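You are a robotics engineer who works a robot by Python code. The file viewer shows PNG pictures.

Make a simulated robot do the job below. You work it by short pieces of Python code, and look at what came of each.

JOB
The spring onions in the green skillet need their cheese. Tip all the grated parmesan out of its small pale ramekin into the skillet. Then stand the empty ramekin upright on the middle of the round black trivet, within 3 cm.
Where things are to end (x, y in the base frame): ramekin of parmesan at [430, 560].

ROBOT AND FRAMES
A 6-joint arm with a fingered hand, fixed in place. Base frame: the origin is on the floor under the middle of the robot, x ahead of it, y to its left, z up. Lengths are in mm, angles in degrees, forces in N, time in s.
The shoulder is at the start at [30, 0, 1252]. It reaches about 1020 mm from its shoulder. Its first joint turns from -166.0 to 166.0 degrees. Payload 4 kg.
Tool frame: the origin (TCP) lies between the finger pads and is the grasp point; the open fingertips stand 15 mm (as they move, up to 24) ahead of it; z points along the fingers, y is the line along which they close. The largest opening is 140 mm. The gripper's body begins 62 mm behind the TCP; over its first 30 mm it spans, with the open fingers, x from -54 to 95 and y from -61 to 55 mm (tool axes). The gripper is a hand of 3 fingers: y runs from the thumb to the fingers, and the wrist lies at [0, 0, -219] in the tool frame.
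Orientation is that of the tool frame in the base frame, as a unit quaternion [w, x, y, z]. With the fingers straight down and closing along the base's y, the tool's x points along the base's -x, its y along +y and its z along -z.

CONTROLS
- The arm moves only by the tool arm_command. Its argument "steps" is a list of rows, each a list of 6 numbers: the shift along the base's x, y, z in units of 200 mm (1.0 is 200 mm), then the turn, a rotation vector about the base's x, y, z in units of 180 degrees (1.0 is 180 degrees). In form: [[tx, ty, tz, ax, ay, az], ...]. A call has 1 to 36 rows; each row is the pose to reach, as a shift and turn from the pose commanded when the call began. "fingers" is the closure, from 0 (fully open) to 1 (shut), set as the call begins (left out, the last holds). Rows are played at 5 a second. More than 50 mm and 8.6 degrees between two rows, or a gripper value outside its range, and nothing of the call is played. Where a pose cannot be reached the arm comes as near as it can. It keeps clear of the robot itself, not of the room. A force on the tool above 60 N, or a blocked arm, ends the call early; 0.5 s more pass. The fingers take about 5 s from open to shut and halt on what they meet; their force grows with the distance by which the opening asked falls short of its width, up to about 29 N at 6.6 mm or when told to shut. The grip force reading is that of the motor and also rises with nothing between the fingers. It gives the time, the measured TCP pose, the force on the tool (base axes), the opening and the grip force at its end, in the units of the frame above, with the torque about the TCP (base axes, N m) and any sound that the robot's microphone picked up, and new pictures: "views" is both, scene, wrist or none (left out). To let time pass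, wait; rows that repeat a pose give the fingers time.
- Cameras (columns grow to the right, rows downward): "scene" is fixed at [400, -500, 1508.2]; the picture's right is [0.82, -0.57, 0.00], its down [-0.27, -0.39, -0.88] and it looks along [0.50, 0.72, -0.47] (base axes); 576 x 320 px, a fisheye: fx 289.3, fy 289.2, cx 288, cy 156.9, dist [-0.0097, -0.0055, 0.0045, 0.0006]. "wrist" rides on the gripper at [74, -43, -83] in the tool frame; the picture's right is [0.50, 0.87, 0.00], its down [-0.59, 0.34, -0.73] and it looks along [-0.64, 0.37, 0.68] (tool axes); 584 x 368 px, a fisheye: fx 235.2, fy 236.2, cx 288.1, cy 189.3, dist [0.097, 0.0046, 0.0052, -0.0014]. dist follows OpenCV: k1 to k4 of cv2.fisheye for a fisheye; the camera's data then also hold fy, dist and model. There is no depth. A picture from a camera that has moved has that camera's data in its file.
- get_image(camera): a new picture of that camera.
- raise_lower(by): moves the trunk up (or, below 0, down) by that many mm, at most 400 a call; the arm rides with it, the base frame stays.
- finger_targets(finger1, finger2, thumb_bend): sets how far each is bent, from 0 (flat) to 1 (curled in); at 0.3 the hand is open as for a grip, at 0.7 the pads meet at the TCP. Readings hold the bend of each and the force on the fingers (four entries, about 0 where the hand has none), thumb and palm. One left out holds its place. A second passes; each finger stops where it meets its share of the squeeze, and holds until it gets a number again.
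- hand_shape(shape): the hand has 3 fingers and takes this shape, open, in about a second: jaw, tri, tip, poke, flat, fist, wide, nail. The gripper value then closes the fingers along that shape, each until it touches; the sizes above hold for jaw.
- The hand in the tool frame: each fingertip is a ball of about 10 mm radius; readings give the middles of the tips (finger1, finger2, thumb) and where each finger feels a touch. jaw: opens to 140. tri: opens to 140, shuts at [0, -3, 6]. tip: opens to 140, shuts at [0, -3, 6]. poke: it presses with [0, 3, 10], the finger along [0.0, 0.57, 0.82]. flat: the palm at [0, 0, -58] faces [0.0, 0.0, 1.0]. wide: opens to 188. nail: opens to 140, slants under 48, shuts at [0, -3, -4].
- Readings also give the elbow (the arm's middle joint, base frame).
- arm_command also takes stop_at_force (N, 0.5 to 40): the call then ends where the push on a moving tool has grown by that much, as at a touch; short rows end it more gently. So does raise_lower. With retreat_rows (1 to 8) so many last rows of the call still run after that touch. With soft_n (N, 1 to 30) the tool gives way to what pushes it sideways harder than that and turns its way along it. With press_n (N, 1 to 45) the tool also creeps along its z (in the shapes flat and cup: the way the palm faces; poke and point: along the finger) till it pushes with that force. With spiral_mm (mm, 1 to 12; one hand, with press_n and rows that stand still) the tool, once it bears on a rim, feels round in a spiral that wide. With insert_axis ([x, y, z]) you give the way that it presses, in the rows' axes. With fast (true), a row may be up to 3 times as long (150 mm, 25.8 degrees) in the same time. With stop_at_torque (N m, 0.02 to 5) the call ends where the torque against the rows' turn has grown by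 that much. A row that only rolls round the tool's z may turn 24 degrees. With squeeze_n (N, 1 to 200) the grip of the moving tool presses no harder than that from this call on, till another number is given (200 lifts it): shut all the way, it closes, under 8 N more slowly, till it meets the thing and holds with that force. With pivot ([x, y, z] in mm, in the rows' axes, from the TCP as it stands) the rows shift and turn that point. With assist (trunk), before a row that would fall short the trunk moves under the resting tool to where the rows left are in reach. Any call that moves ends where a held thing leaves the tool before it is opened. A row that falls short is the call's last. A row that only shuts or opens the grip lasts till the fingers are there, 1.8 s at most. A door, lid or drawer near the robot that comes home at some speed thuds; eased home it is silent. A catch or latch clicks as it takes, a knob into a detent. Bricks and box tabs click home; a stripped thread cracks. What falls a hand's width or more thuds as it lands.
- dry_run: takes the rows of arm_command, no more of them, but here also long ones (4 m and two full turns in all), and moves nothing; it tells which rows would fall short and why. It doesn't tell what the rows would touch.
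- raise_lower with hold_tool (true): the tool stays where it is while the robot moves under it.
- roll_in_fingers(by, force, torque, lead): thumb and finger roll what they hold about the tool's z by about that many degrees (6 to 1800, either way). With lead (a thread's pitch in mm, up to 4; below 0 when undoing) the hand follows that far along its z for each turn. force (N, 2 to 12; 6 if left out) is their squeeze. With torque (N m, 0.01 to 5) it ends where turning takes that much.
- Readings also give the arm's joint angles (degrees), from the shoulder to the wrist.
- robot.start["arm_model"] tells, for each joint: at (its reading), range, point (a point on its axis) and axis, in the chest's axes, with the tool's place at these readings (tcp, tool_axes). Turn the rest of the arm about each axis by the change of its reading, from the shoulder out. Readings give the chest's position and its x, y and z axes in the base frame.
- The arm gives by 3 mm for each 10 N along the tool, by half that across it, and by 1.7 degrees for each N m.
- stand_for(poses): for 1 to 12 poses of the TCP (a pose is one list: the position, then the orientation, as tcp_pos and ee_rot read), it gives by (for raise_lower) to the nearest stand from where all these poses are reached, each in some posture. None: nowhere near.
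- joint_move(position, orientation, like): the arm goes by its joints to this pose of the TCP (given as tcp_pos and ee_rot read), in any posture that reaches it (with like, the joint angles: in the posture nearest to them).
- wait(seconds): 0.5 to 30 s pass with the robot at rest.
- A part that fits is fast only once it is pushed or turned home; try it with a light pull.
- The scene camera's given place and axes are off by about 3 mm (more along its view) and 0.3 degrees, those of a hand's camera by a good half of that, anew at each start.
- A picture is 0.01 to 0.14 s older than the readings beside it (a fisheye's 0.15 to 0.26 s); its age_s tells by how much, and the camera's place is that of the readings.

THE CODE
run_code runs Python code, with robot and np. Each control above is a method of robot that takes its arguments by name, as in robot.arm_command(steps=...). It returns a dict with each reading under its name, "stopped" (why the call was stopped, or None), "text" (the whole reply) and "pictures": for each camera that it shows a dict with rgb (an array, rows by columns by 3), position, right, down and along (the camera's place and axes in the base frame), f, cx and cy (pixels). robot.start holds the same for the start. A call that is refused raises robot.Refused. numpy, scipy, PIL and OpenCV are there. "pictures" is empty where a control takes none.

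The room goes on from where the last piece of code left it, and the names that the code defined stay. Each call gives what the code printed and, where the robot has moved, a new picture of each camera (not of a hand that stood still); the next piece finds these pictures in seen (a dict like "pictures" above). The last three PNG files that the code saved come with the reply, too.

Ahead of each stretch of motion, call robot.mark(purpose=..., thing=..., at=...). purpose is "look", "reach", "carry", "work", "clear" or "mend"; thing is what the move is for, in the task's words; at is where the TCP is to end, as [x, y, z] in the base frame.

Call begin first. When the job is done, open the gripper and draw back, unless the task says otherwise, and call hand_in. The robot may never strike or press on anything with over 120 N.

Request:
begin()

```text
The code runs in /workdir/runs/start0.
time: 0.0
tcp_pos: [108.8, 342.2, 1292.9]
ee_rot: [-0.001, 0.0, 1.0, -0.001]
force: [0.4, 0.7, 0.2]
torque: [-0.04, 0.02, 0.02]
finger_gap: 140.0
finger_force: 0.0
shape: jaw
bend: [0.3, 0.3, 0.3]
finger forces: [0.0, 0.0, 0.0, 0.0, 0.0, 0.0]
fingertips: [[70.2, 40.1, 6.1], [-70.0, 39.3, 5.4], [-0.3, -79.7, 6.2]]
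joint angles: [-77.0, -11.4, 0.0, 106.5, 0.0, 90.0, -13.1]
elbow: [11.7, -70.6, 1609.7]
trunk travel left (down, up): [-251.0, 339.0]
chest position: [-0.3, -0.1, 1251.3]
chest axes: [[1.0, 0.0004, 0.0], [-0.0004, 1.0, -0.0001], [0.0, 0.0001, 1.0]]
at 0 s; pictures: scene, wrist
```

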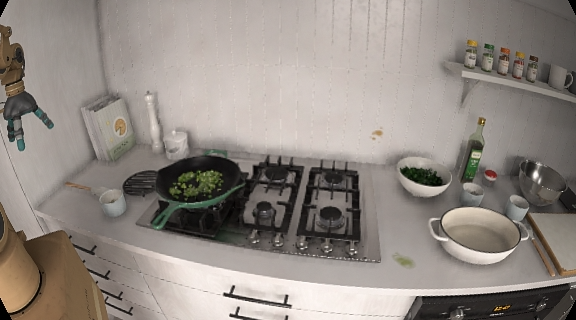

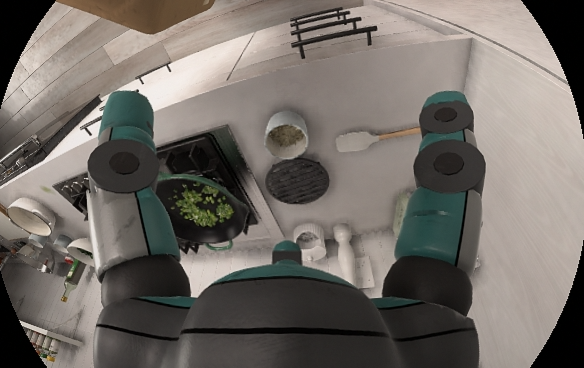

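```python
import cv2, json
from PIL import Image
S=robot.start
for k,v in S.items():
    if k not in('pictures',): print(k, v)
for c,p in S['pictures'].items():
    print(c,{k:v for k,v in p.items() if k!='rgb'})
def up(img,name,box=None,s=3):
    if box: img=img[box[1]:box[3],box[0]:box[2]]
    Image.fromarray(cv2.resize(img,None,fx=s,fy=s,interpolation=cv2.INTER_CUBIC)).save(name)
up(S['pictures']['scene']['rgb'],'a.png',(30,70,290,270),5)
up(S['pictures']['wrist']['rgb'],'b.png',(140,60,440,300),5)
up(S['pictures']['scene']['rgb'],'c.png',None,3)
```

```text
stopped None
text time: 0.0
tcp_pos: [108.8, 342.2, 1292.9]
ee_rot: [-0.001, 0.0, 1.0, -0.001]
force: [0.4, 0.7, 0.2]
torque: [-0.04, 0.02, 0.02]
finger_gap: 140.0
finger_force: 0.0
shape: jaw
bend: [0.3, 0.3, 0.3]
finger forces: [0.0, 0.0, 0.0, 0.0, 0.0, 0.0]
fingertips: [[70.2, 40.1, 6.1], [-70.0, 39.3, 5.4], [-0.3, -79.7, 6.2]]
joint angles: [-77.0, -11.4, 0.0, 106.5, 0.0, 90.0, -13.1]
elbow: [11.7, -70.6, 1609.7]
trunk travel left (down, up): [-251.0, 339.0]
chest position: [-0.3, -0.1, 1251.3]
chest axes: [[1.0, 0.0004, 0.0], [-0.0004, 1.0, -0.0001], [0.0, 0.0001, 1.0]]
time 0.0
tcp_pos [108.8, 342.2, 1292.9]
ee_rot [-0.001, 0.0, 1.0, -0.001]
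force [0.4, 0.7, 0.2]
torque [-0.04, 0.02, 0.02]
finger_gap 140.0
finger_force 0.0
shape jaw
bend [0.3, 0.3, 0.3]
finger forces [0.0, 0.0, 0.0, 0.0, 0.0, 0.0]
fingertips [[70.2, 40.1, 6.1], [-70.0, 39.3, 5.4], [-0.3, -79.7, 6.2]]
joint angles [-77.0, -11.4, 0.0, 106.5, 0.0, 90.0, -13.1]
elbow [11.7, -70.6, 1609.7]
trunk travel left (down, up) [-251.0, 339.0]
chest position [-0.3, -0.1, 1251.3]
chest axes [[1.0, 0.0004, 0.0], [-0.0004, 1.0, -0.0001], [0.0, 0.0001, 1.0]]
arm_model {'at': [-76.95, -11.36, 0.0, 106.54, -0.01, 90.0, -13.07], 'range': [[-164.0, 164.0], [-52.0, 84.0], [0.0, 0.0], [28.0, 167.0], [-164.0, 164.0], [-115.0, 115.0], [-172.0, 172.0]], 'point': [[29.9, -0.1, -165.4], [29.9, -0.2, 0.2], [25.1, -21.1, 107.3], [13.7, -70.1, 357.1], [86.5, 243.7, 261.5], [109.0, 341.1, 261.5], [109.0, 341.2, 196.5]], 'axis': [[0.0, 0.0001, -1.0], [0.0, 0.0, 0.0], [0.0, 0.0, 0.0], [0.0, 0.0, 0.0], [0.2257, 0.9742, 0.0001], [-0.9742, 0.2257, -0.0001], [0.0001, 0.0002, -1.0]], 'slides': [False, False, False, False, False, False, False], 'tcp': [109.1, 341.2, 42.5], 'tool_axes': [[-1.0, -0.0004, -0.0001], [-0.0004, 1.0, 0.0002], [0.0001, 0.0002, -1.0]]}
scene {'position': array([ 400. , -500. , 1508.2]), 'right': array([ 0.8203, -0.572 ,  0.    ]), 'down': array([-0.2703, -0.3877, -0.8812]), 'along': array([ 0.504 ,  0.7229, -0.4727]), 'f': 289.3, 'cx': 288.0, 'cy': 156.9, 'fy': 289.2, 'dist': array([-0.0097, -0.0055,  0.0045,  0.0006]), 'model': 'fisheye', 'age_s': 0.174}
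wrist {'position': array([  35.4,  297.7, 1376. ]), 'right': array([-5.011e-01,  8.654e-01, -4.000e-04]), 'down': array([0.5866, 0.34  , 0.735 ]), 'along': array([ 0.6363,  0.368 , -0.6781]), 'f': 235.2, 'cx': 288.1, 'cy': 189.3, 'fy': 236.2, 'dist': array([ 0.097 ,  0.0046,  0.0052, -0.0014]), 'model': 'fisheye', 'age_s': 0.254}
at 0 s; pictures: a.png, b.png, c.png
```

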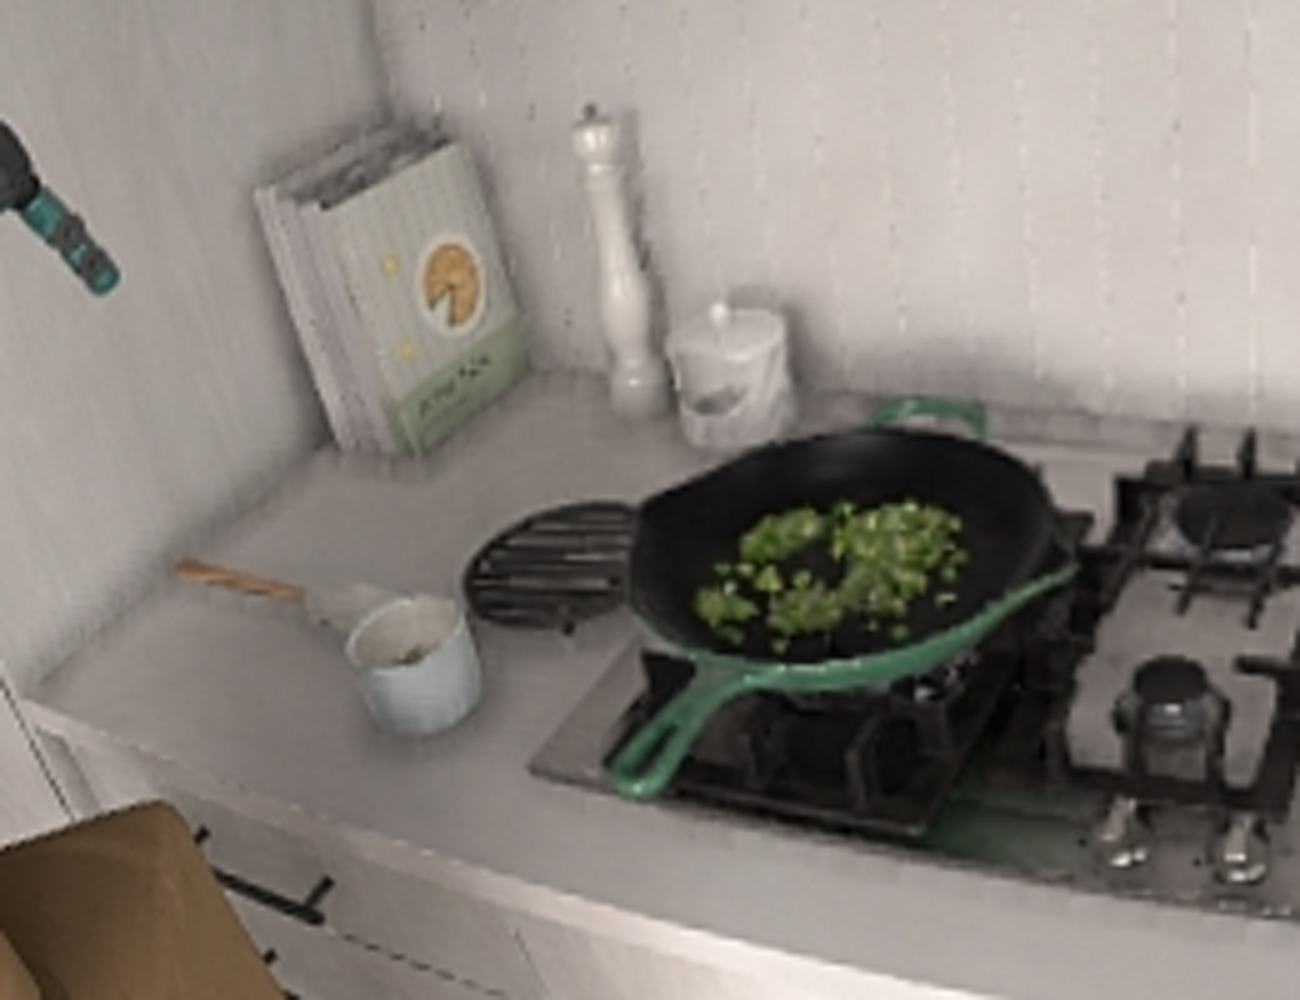

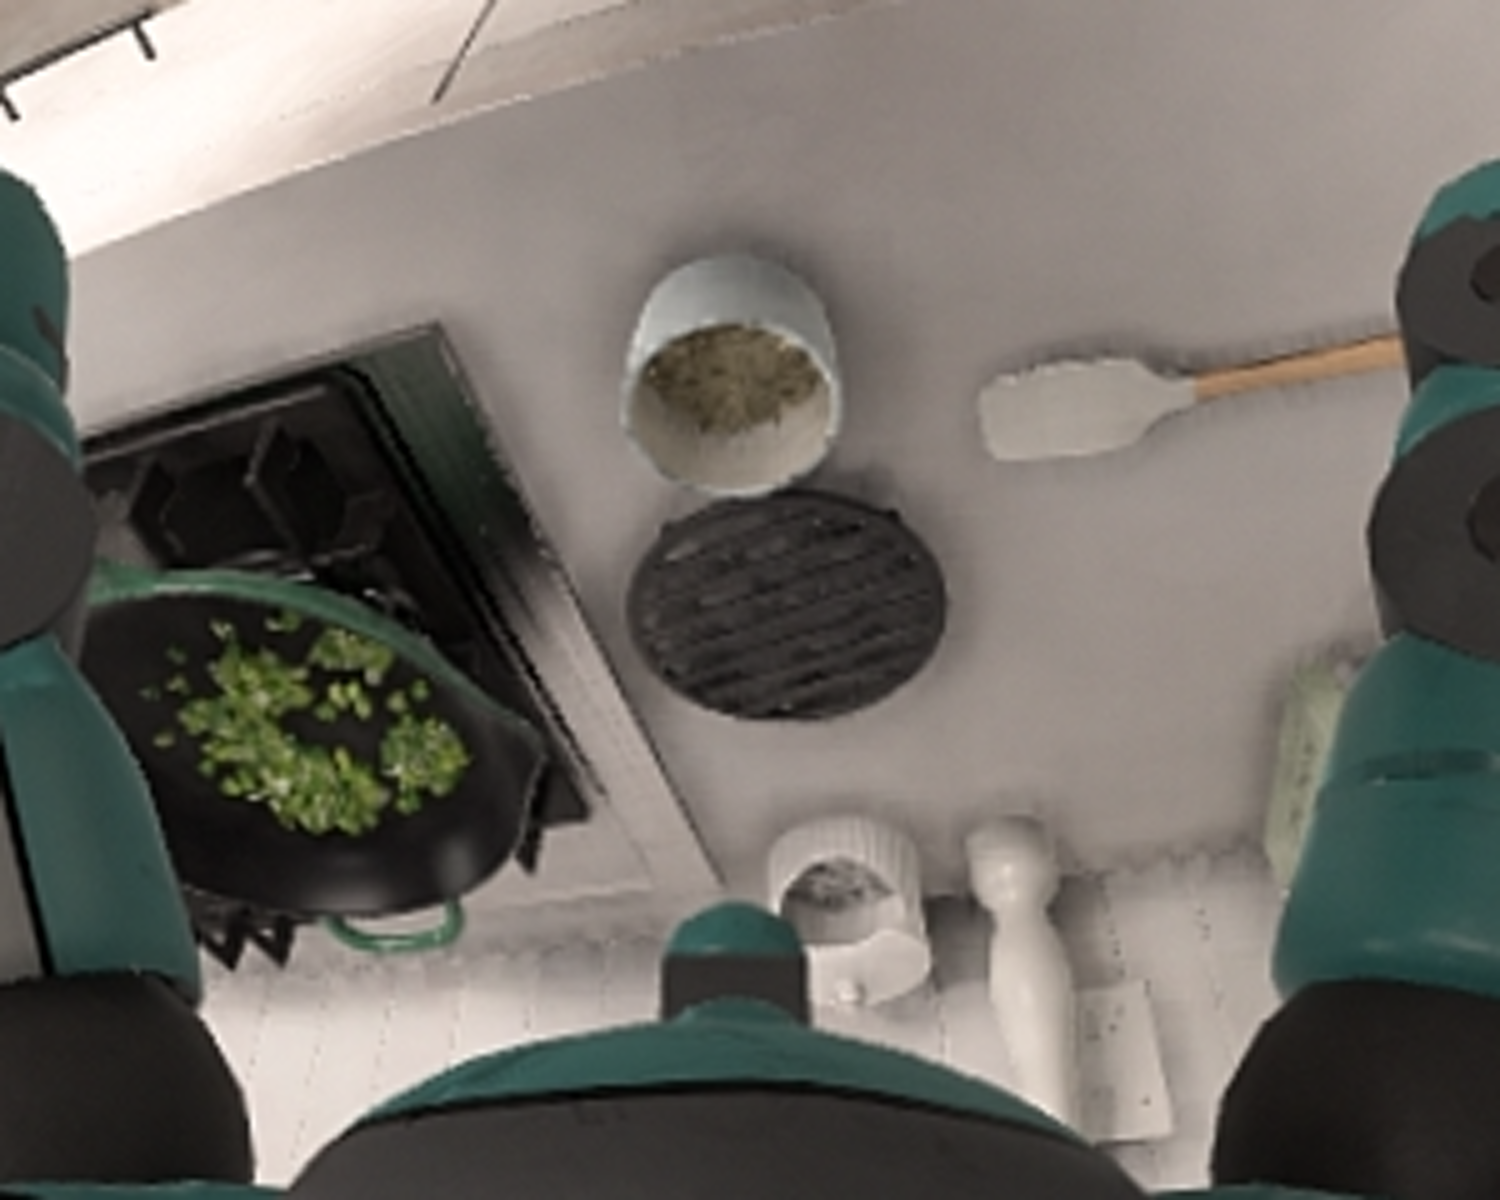

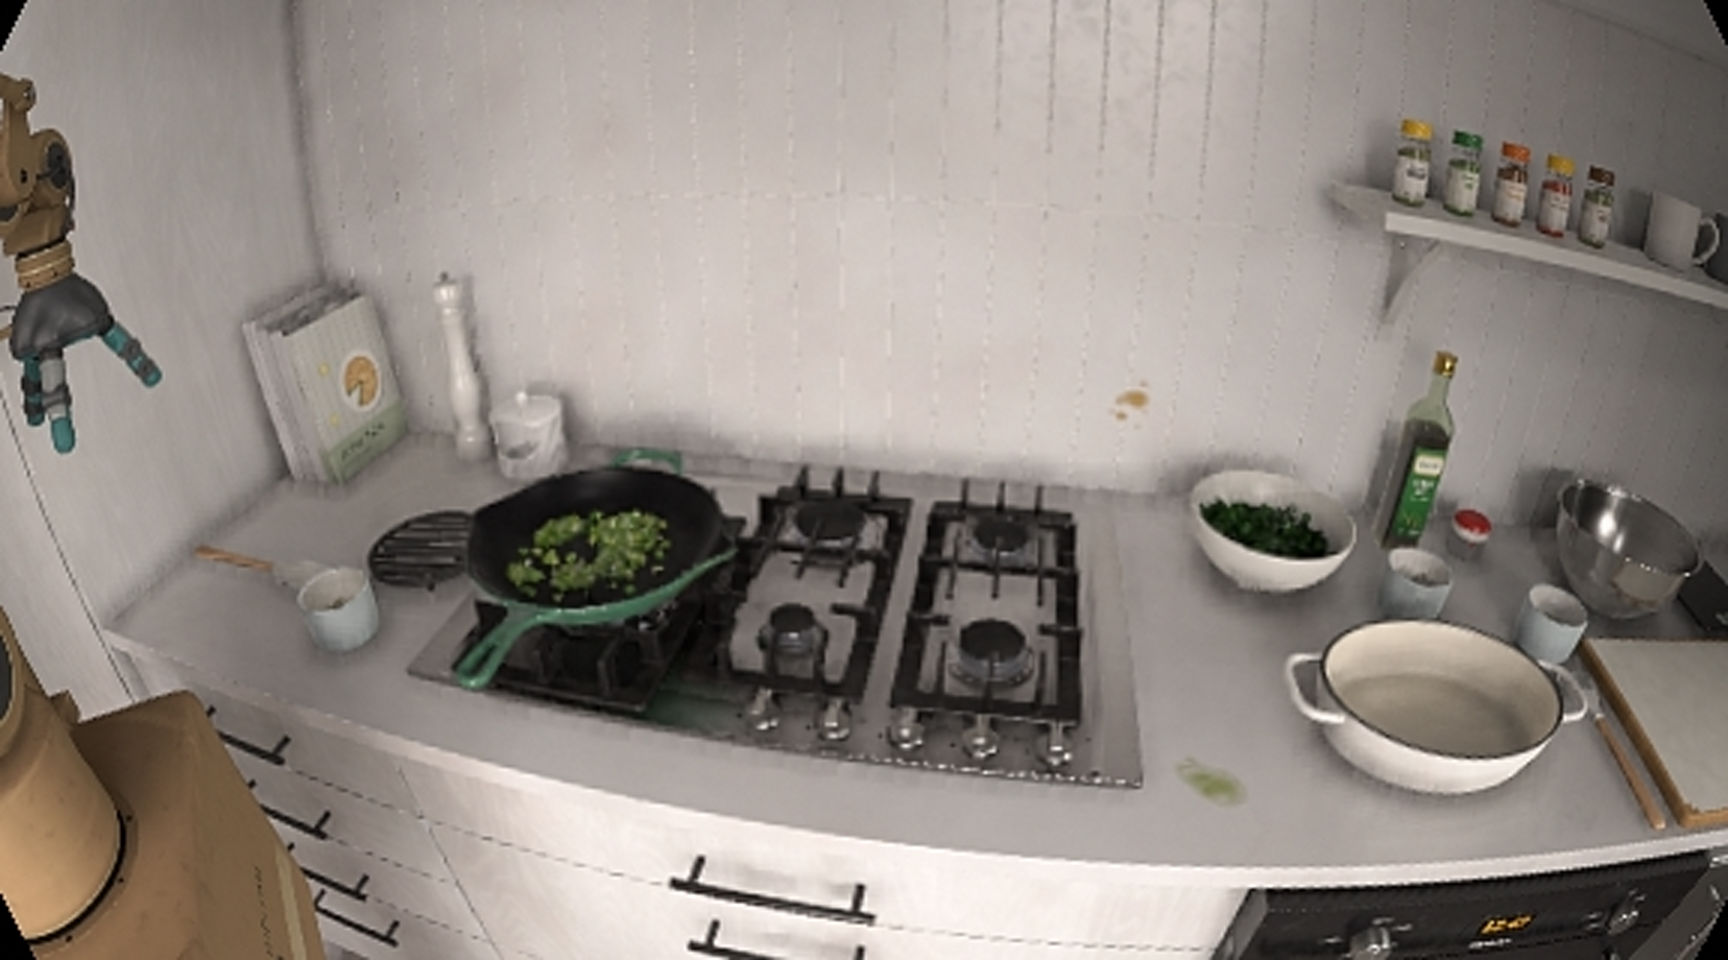

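```python
from scipy.spatial.transform import Rotation as Rot
from scipy.optimize import least_squares
def K(p): return np.array([[p['f'],0,p['cx']],[0,p.get('fy',p['f']),p['cy']],[0,0,1.]])
def Rc(p): return np.stack([p['right'],p['down'],p['along']],1)
def ray(p,u,v):
    x=(u-p['cx'])/p['f']; y=(v-p['cy'])/p['fy']; td=np.hypot(x,y); k=p['dist']; t=td
    for i in range(30):
        f=t*(1+k[0]*t**2+k[1]*t**4+k[2]*t**6+k[3]*t**8)-td
        t-=f/(1+3*k[0]*t**2+5*k[1]*t**4+7*k[2]*t**6+9*k[3]*t**8)
    d=np.array([np.sin(t)*x/td,np.sin(t)*y/td,np.cos(t)])
    return Rc(p)@d
def proj(p,X):
    X=np.atleast_2d(X); c=(X-p['position'])@Rc(p); r=np.hypot(c[:,0],c[:,1]); t=np.arctan2(r,c[:,2]); k=p['dist']
    td=t*(1+k[0]*t**2+k[1]*t**4+k[2]*t**6+k[3]*t**8)
    return np.stack([p['cx']+p['f']*td*c[:,0]/r,p['cy']+p['fy']*td*c[:,1]/r],1)
def onz(p,u,v,z):
    d=ray(p,u,v); return p['position']+d*(z-p['position'][2])/d[2]
def tri(obs):
    A=np.zeros((3,3));b=np.zeros(3)
    for p,u,v in obs:
        d=ray(p,u,v);M=np.eye(3)-np.outer(d,d);A+=M;b+=M@p['position']
    X=np.linalg.solve(A,b)
    return X,[np.round(proj(p,X)[0]-[u,v],1) for p,u,v in obs]
s0=S['pictures']['scene'];w0=S['pictures']['wrist']
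sa=lambda x,y:(s0,30+(x+.5)/5-.5,70+(y+.5)/5-.5)
wb=lambda x,y:(w0,140+(x+.5)/5-.5,60+(y+.5)/5-.5)
print('hob corner',tri([sa(530,768),wb(437,322)]))
print('ram rim c',tri([sa(406,632),wb(732,408)]))
print('spat neck',tri([sa(303,596),wb(1197,386)]))
print('salt knob',tri([sa(720,312),wb(850,993)]))
print('helper handle',tri([sa(925,404),wb(398,945)]))
print('trivet c',tri([sa(578,562),wb(787,604)]))
for n,(u,v) in dict(r2=(473,190),r3=(519,202)).items(): print(n,onz(s0,u,v,970))
up(s0['rgb'],'a.png',(440,160,560,240),10)
up(s0['rgb'],'b.png',(85,160,185,230),12)
up(w0['rgb'],'c.png',(250,100,340,215),10)
```

```text
hob corner (array([352.18253013, 318.25792923, 911.29432173]), [array([-0.1,  0.3]), array([0.1, 0.5])])
ram rim c (array([291.47951354, 440.86325991, 969.3837425 ]), [array([-0.1,  0.3]), array([0.1, 0.5])])
spat neck (array([192.77316379, 639.54968043, 920.90097564]), [array([ 0.2, -0.2]), array([ 0.1, -0.5])])
salt knob (array([ 625.77432974,  723.18208915, 1024.59294143]), [array([-0. ,  0.6]), array([0.1, 0.8])])
helper handle (array([ 716.88065207,  438.41800084, 1024.65229673]), [array([-0. ,  0.3]), array([0.1, 0.3])])
trivet c (array([433.30153521, 557.29221548, 911.8709275 ]), [array([-0.4,  1.3]), array([0.1, 2. ])])
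r2 [1387.3472575  -281.40820481  970.        ]
r3 [1479.36475682 -465.43486081  970.        ]
at 0 s; pictures: a.png, b.png, c.png
```

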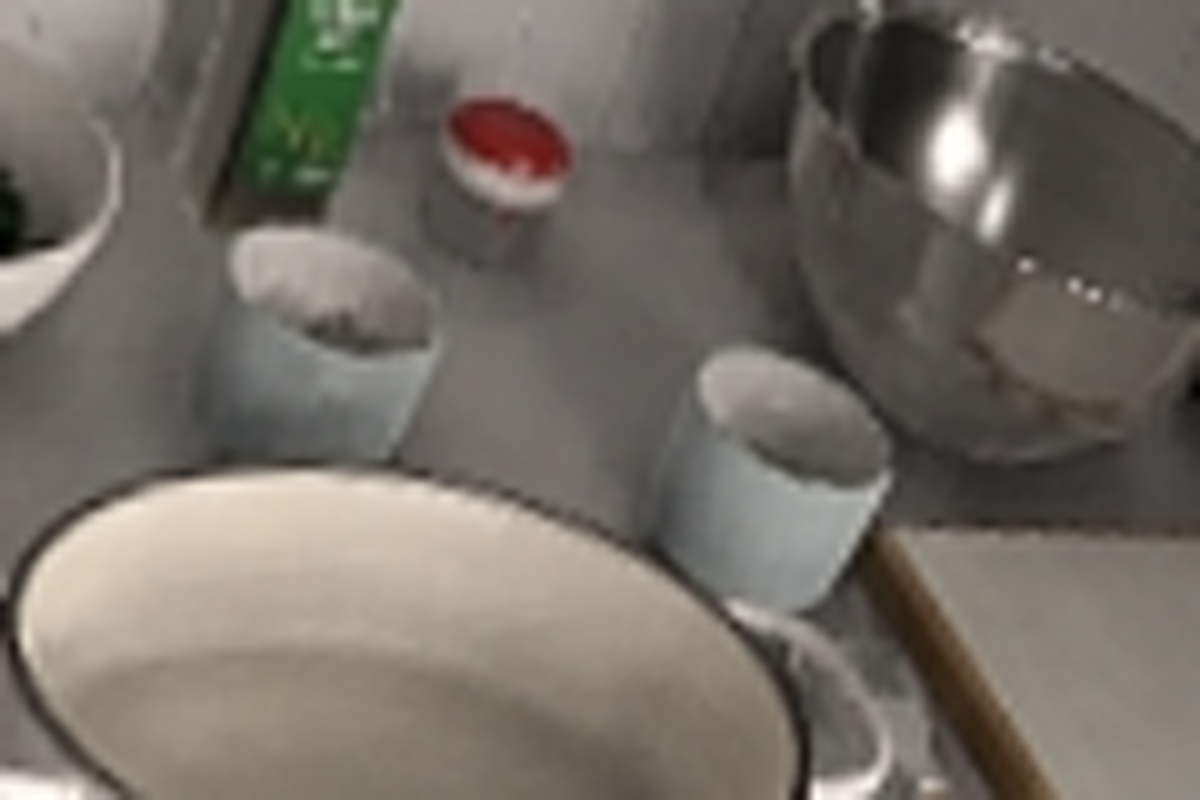

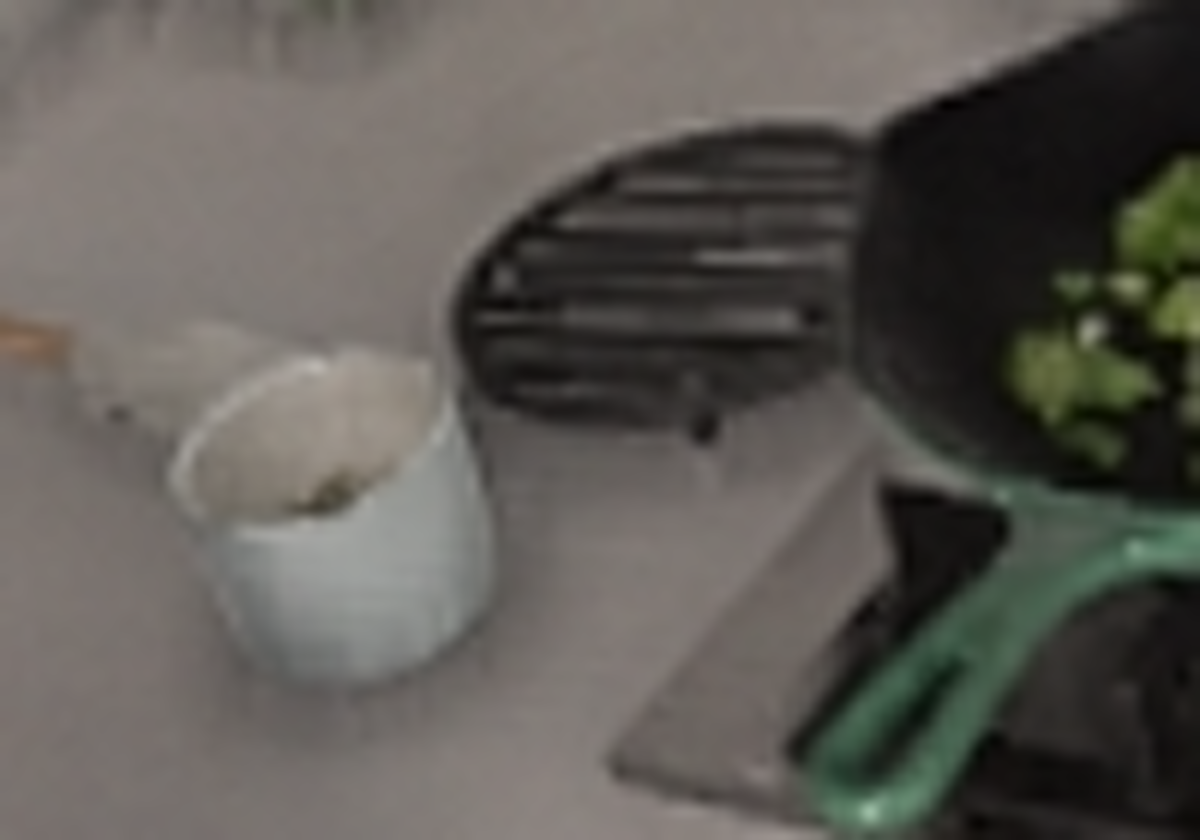

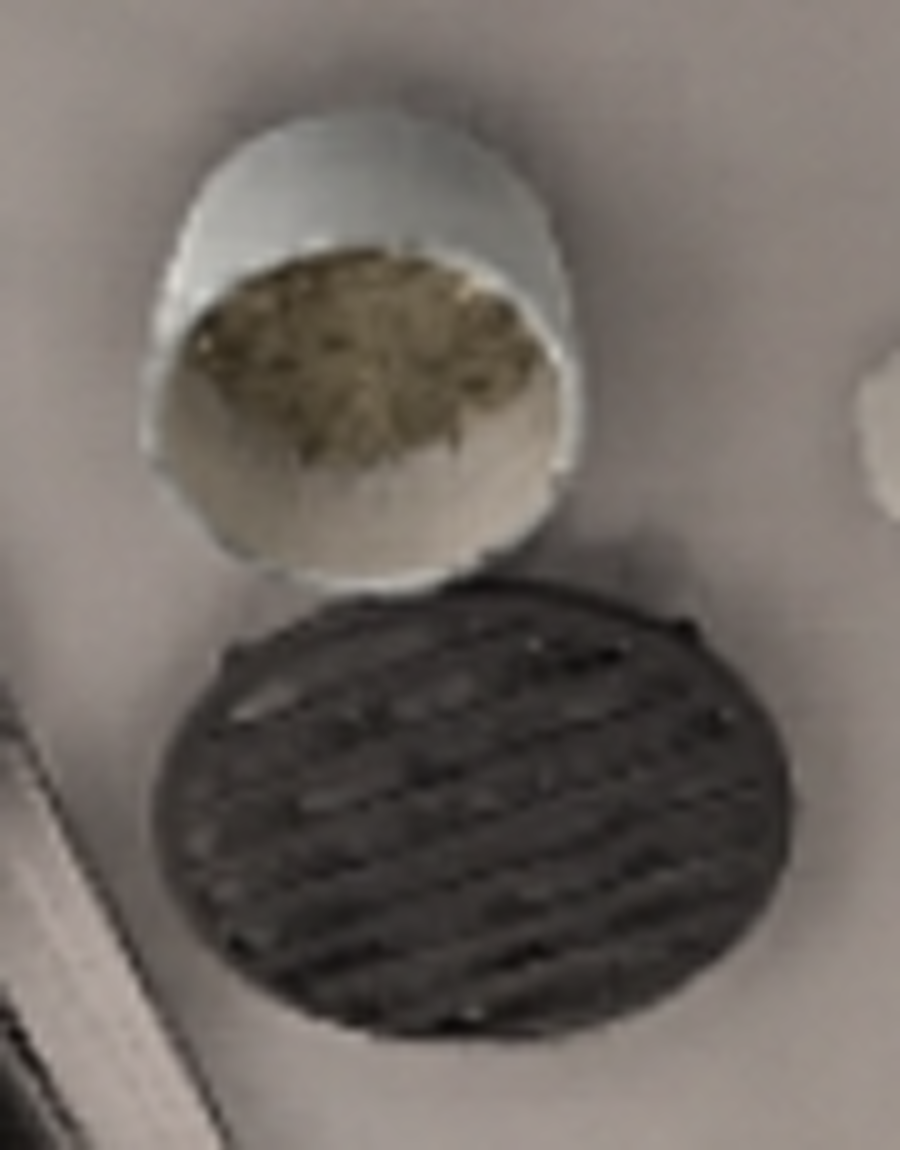

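```python
def mk(p,x0,y0,s): return lambda x,y:(p,x0+(x+.5)/s-.5,y0+(y+.5)/s-.5)
def circ(c,r,n=360):
    a=np.linspace(0,2*np.pi,n,endpoint=False); return np.stack([c[0]+r*np.cos(a),c[1]+r*np.sin(a),np.full(n,c[2])],1)
def fitc(obs,x0,fixz=None):
    def res(x):
        z=x[2] if fixz is None else fixz
        out=[]
        for p,u,v in obs:
            P=proj(p,circ([x[0],x[1],z],x[3],1440)); d=np.hypot(P[:,0]-u,P[:,1]-v); 
            X=onz(p,u,v,z); out.append(d.min()*np.sign(np.hypot(X[0]-x[0],X[1]-x[1])-x[3]))
        return out
    r=least_squares(res,x0,diff_step=1e-3); return np.round(r.x,1),np.round(r.fun,1)
sb=mk(s0,85,160,12); wc=mk(w0,250,100,10)
rim=[wc(*q) for q in [(143,420),(175,515),(250,575),(370,598),(480,570),(560,495),(583,410),(550,315),(470,255),(370,237),(260,262),(180,320)]]+[sb(*q) for q in [(168,480),(200,420),(260,375),(340,348),(420,350),(457,385),(435,445),(370,505),(280,540),(205,530)]]
print('rim',fitc(rim,[291,441,970,42]))
tv=[wc(*q) for q in [(153,820),(185,720),(280,628),(480,578),(620,600),(750,690),(795,800),(760,915),(640,1010),(480,1042),(320,1015),(200,935)]]+[sb(*q) for q in [(450,320),(490,240),(580,175),(700,130),(810,122),(480,395),(600,425)]]
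print('trivet',fitc(tv,[430,560,920,85]))
sk=[wb(*q) for q in [(200,590),(300,603),(400,650),(530,820),(490,880),(400,912),(300,912),(200,890)]]+[sa(*q) for q in [(630,590),(670,645),(800,668),(900,655),(1050,510),(1000,450),(900,425),(800,438),(730,462)]]
print('skillet',fitc(sk,[580,330,1010,150]))
print('handle tip',tri([sa(632,785),(w0,97,147)]), onz(*sa(632,785),1030))
def top(p,z,x0=0,x1=900,y0=0,y1=1000,s=1):
    xs=np.arange(x1,x0,-1/s);ys=np.arange(y1,y0,-1/s)
    X,Y=np.meshgrid(xs,ys,indexing='ij');P=proj(p,np.stack([X.ravel(),Y.ravel(),np.full(X.size,z)],1)).astype(np.float32)
    im=cv2.remap(p['rgb'],P[:,0].reshape(X.shape),P[:,1].reshape(X.shape),cv2.INTER_CUBIC)
    for x in range(int(np.ceil(x0/100)*100),x1,100):
        r=int((x1-x)*s);cv2.line(im,(0,r),(im.shape[1],r),(255,255,0),1);cv2.putText(im,f'x{x}',(2,r-2),0,.5,(255,0,0),1)
    for y in range(int(np.ceil(y0/100)*100),y1,100):
        c=int((y1-y)*s);cv2.line(im,(c,0),(c,im.shape[0]),(255,255,0),1);cv2.putText(im,f'y{y}',(c+2,14),0,.5,(255,0,0),1)
    return im
Image.fromarray(top(w0,908,-200,900,-100,1100)).save('a.png')
Image.fromarray(top(s0,908,-200,900,-100,1100)).save('b.png')
Image.fromarray(top(s0,1015,-200,900,-100,1100)).save('c.png')
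```

```text
rim (array([292.1, 440.9, 970.8,  46.9]), array([-0.2,  0.2,  0.2, -0. , -0.2, -0.5, -0.3,  0.2,  0.2, -0.2, -0.6,
       -0.4,  0.6,  0.2,  0.2,  0.3,  0.4,  0.3, -0.2,  0.3,  0.9,  0.7]))
trivet (array([422.7, 550.3, 926.7,  89. ]), array([-0.3, -0.3,  0.4,  0.5,  0.4, -0.4, -0.5, -0.1,  0.3,  0.1, -0.1,
       -0.3, -0.5, -0. ,  0.2,  0.7,  0.8,  0.1,  0.3]))
skillet (array([ 602.6,  323. , 1009.7,  147.9]), array([-0.5,  0.5, -0.5,  0.1, -0.1, -0.4, -0.4, -0.1, -0.6,  0.6,  0.1,
        0.8, -0.6,  0.3,  1.1,  0.5,  0.3]))
handle tip (array([ 414.9902368 ,   87.02974664, 1054.09198957]), [array([ 0.6, -1.3]), array([-0.1, -1.8])]) [ 413.00218387  113.9804269  1030.        ]
at 0 s; pictures: a.png, b.png, c.png
```

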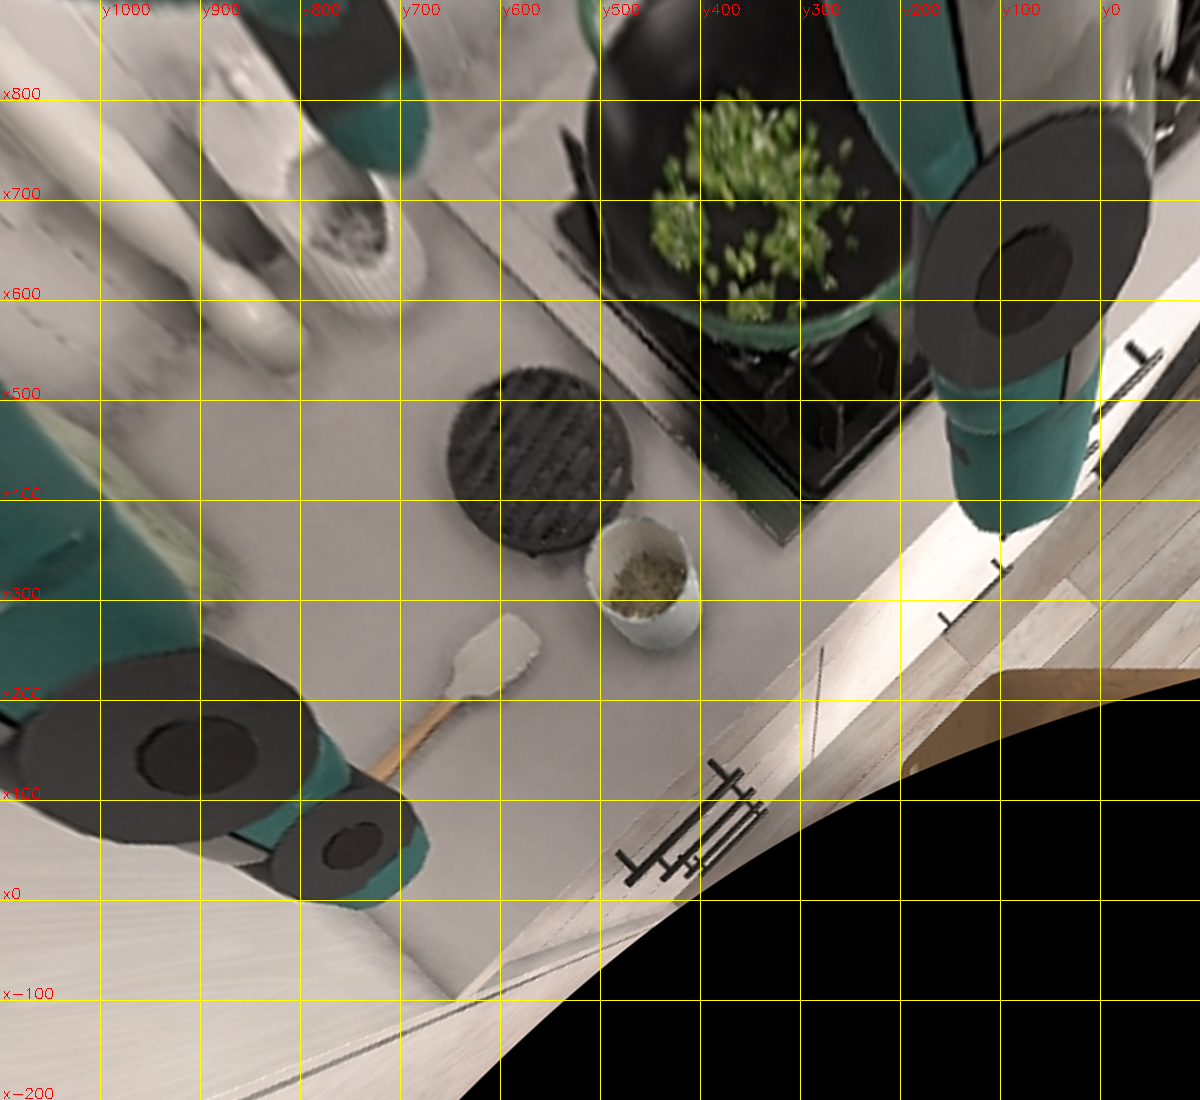

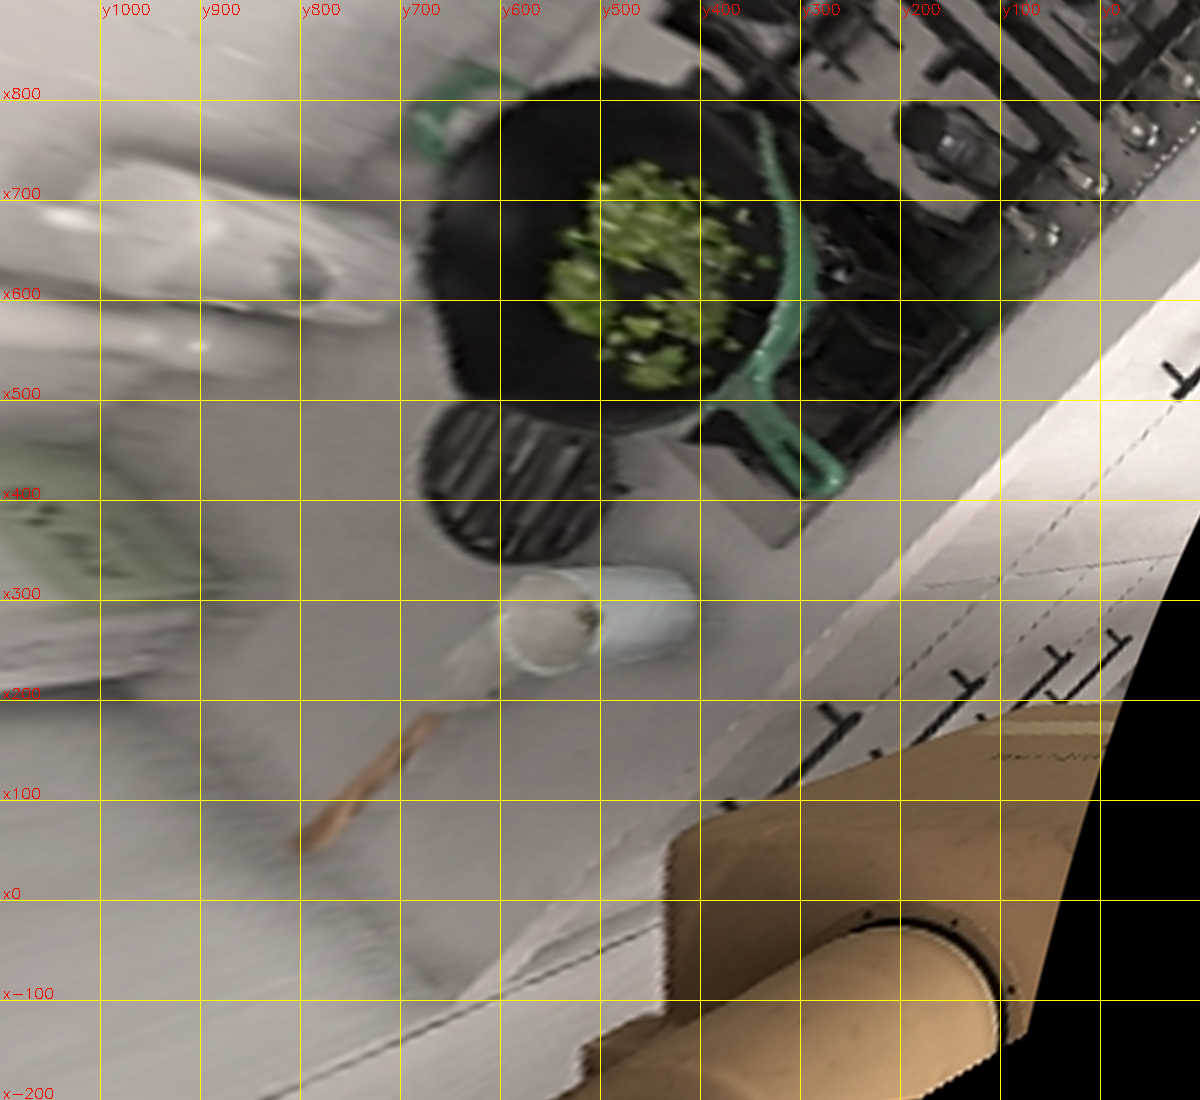

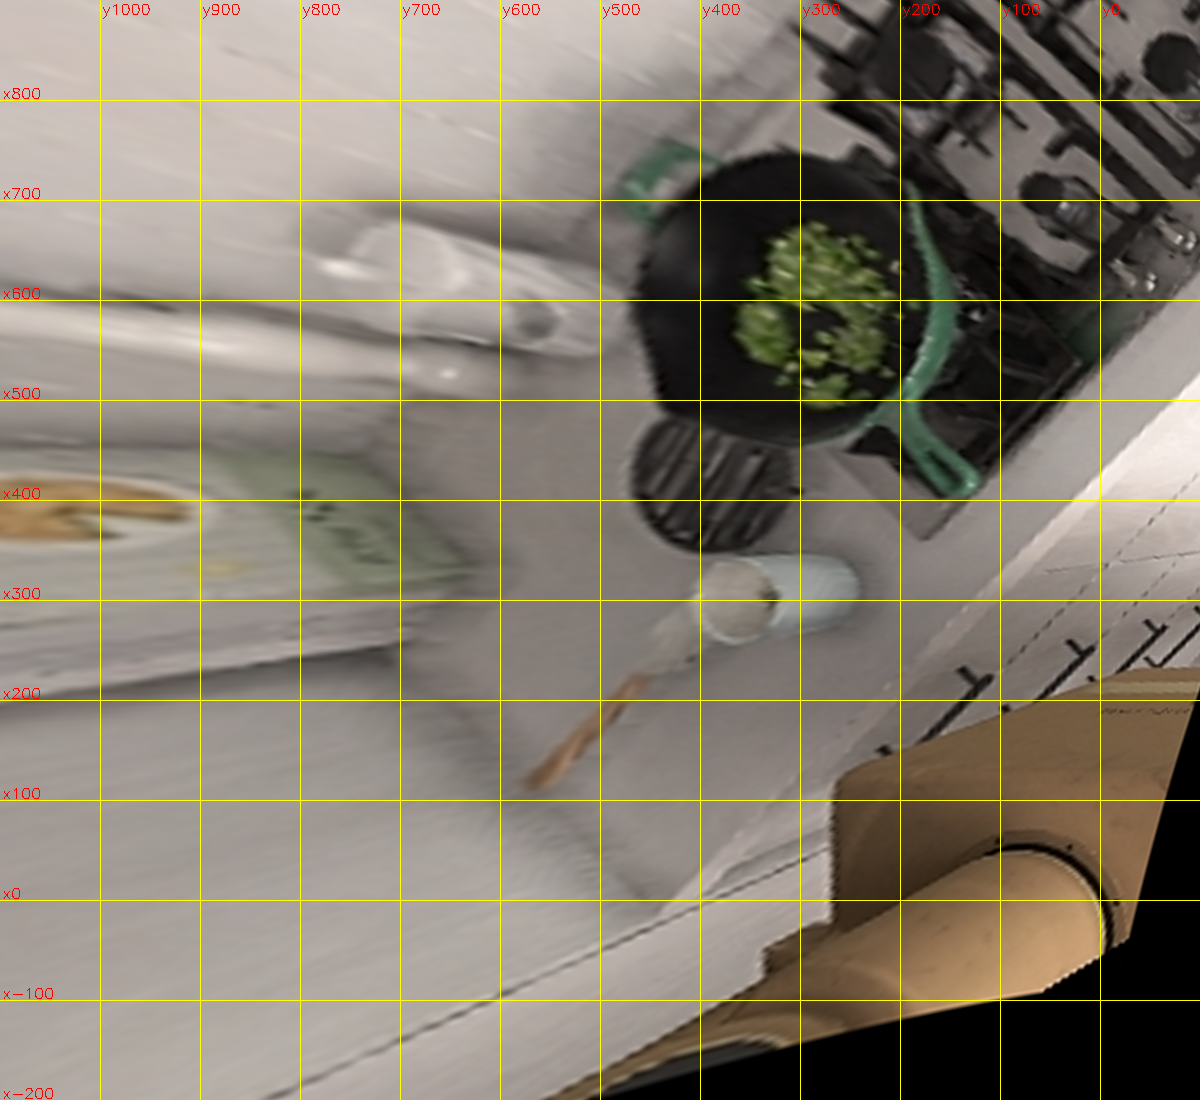

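```python
def Rq(q): return Rot.from_quat([q[1],q[2],q[3],q[0]]).as_matrix()
def qR(R):
    q=Rot.from_matrix(R).as_quat(); return [q[3],q[0],q[1],q[2]]
R0=Rq(S['ee_rot']);p0=np.array(S['tcp_pos'])
def planeview(p,O,ex,ey,xr,yr,s=5,g=20):
    xs=np.arange(xr[0],xr[1],1/s);ys=np.arange(yr[0],yr[1],1/s)
    Y,X=np.meshgrid(ys,xs,indexing='ij');P=proj(p,O+X.reshape(-1,1)*ex+Y.reshape(-1,1)*ey).astype(np.float32)
    im=cv2.remap(p['rgb'],P[:,0].reshape(X.shape),P[:,1].reshape(X.shape),cv2.INTER_CUBIC)
    for x in range(int(np.ceil(xr[0]/g)*g),xr[1],g):
        c=int((x-xr[0])*s);cv2.line(im,(c,0),(c,im.shape[0]),(255,255,0),1);cv2.putText(im,f'{x}',(c+2,14),0,.5,(255,0,0),1)
    for y in range(int(np.ceil(yr[0]/g)*g),yr[1],g):
        r=int((y-yr[0])*s);cv2.line(im,(0,r),(im.shape[1],r),(255,255,0),1);cv2.putText(im,f'{y}',(2,r-2),0,.5,(255,0,0),1)
    return im
Image.fromarray(planeview(w0,p0+R0@[10,0,0],R0@[0,-1,0],R0@[0,0,1],(0,120),(-110,40),6)).save('a.png')
v=p0-s0['position'];v[2]=0;v/=np.linalg.norm(v);ex=np.array([v[1],-v[0],0])
Image.fromarray(planeview(s0,p0,ex,np.array([0,0,-1.]),(-140,140),(-340,40),3)).save('b.png')
up(w0['rgb'],'c.png',None,3)
print(R0.T@(w0['position']-p0))
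```

```text
[ 73.56596387 -44.66596387 -82.86386807]
at 0 s; pictures: a.png, b.png, c.png
```

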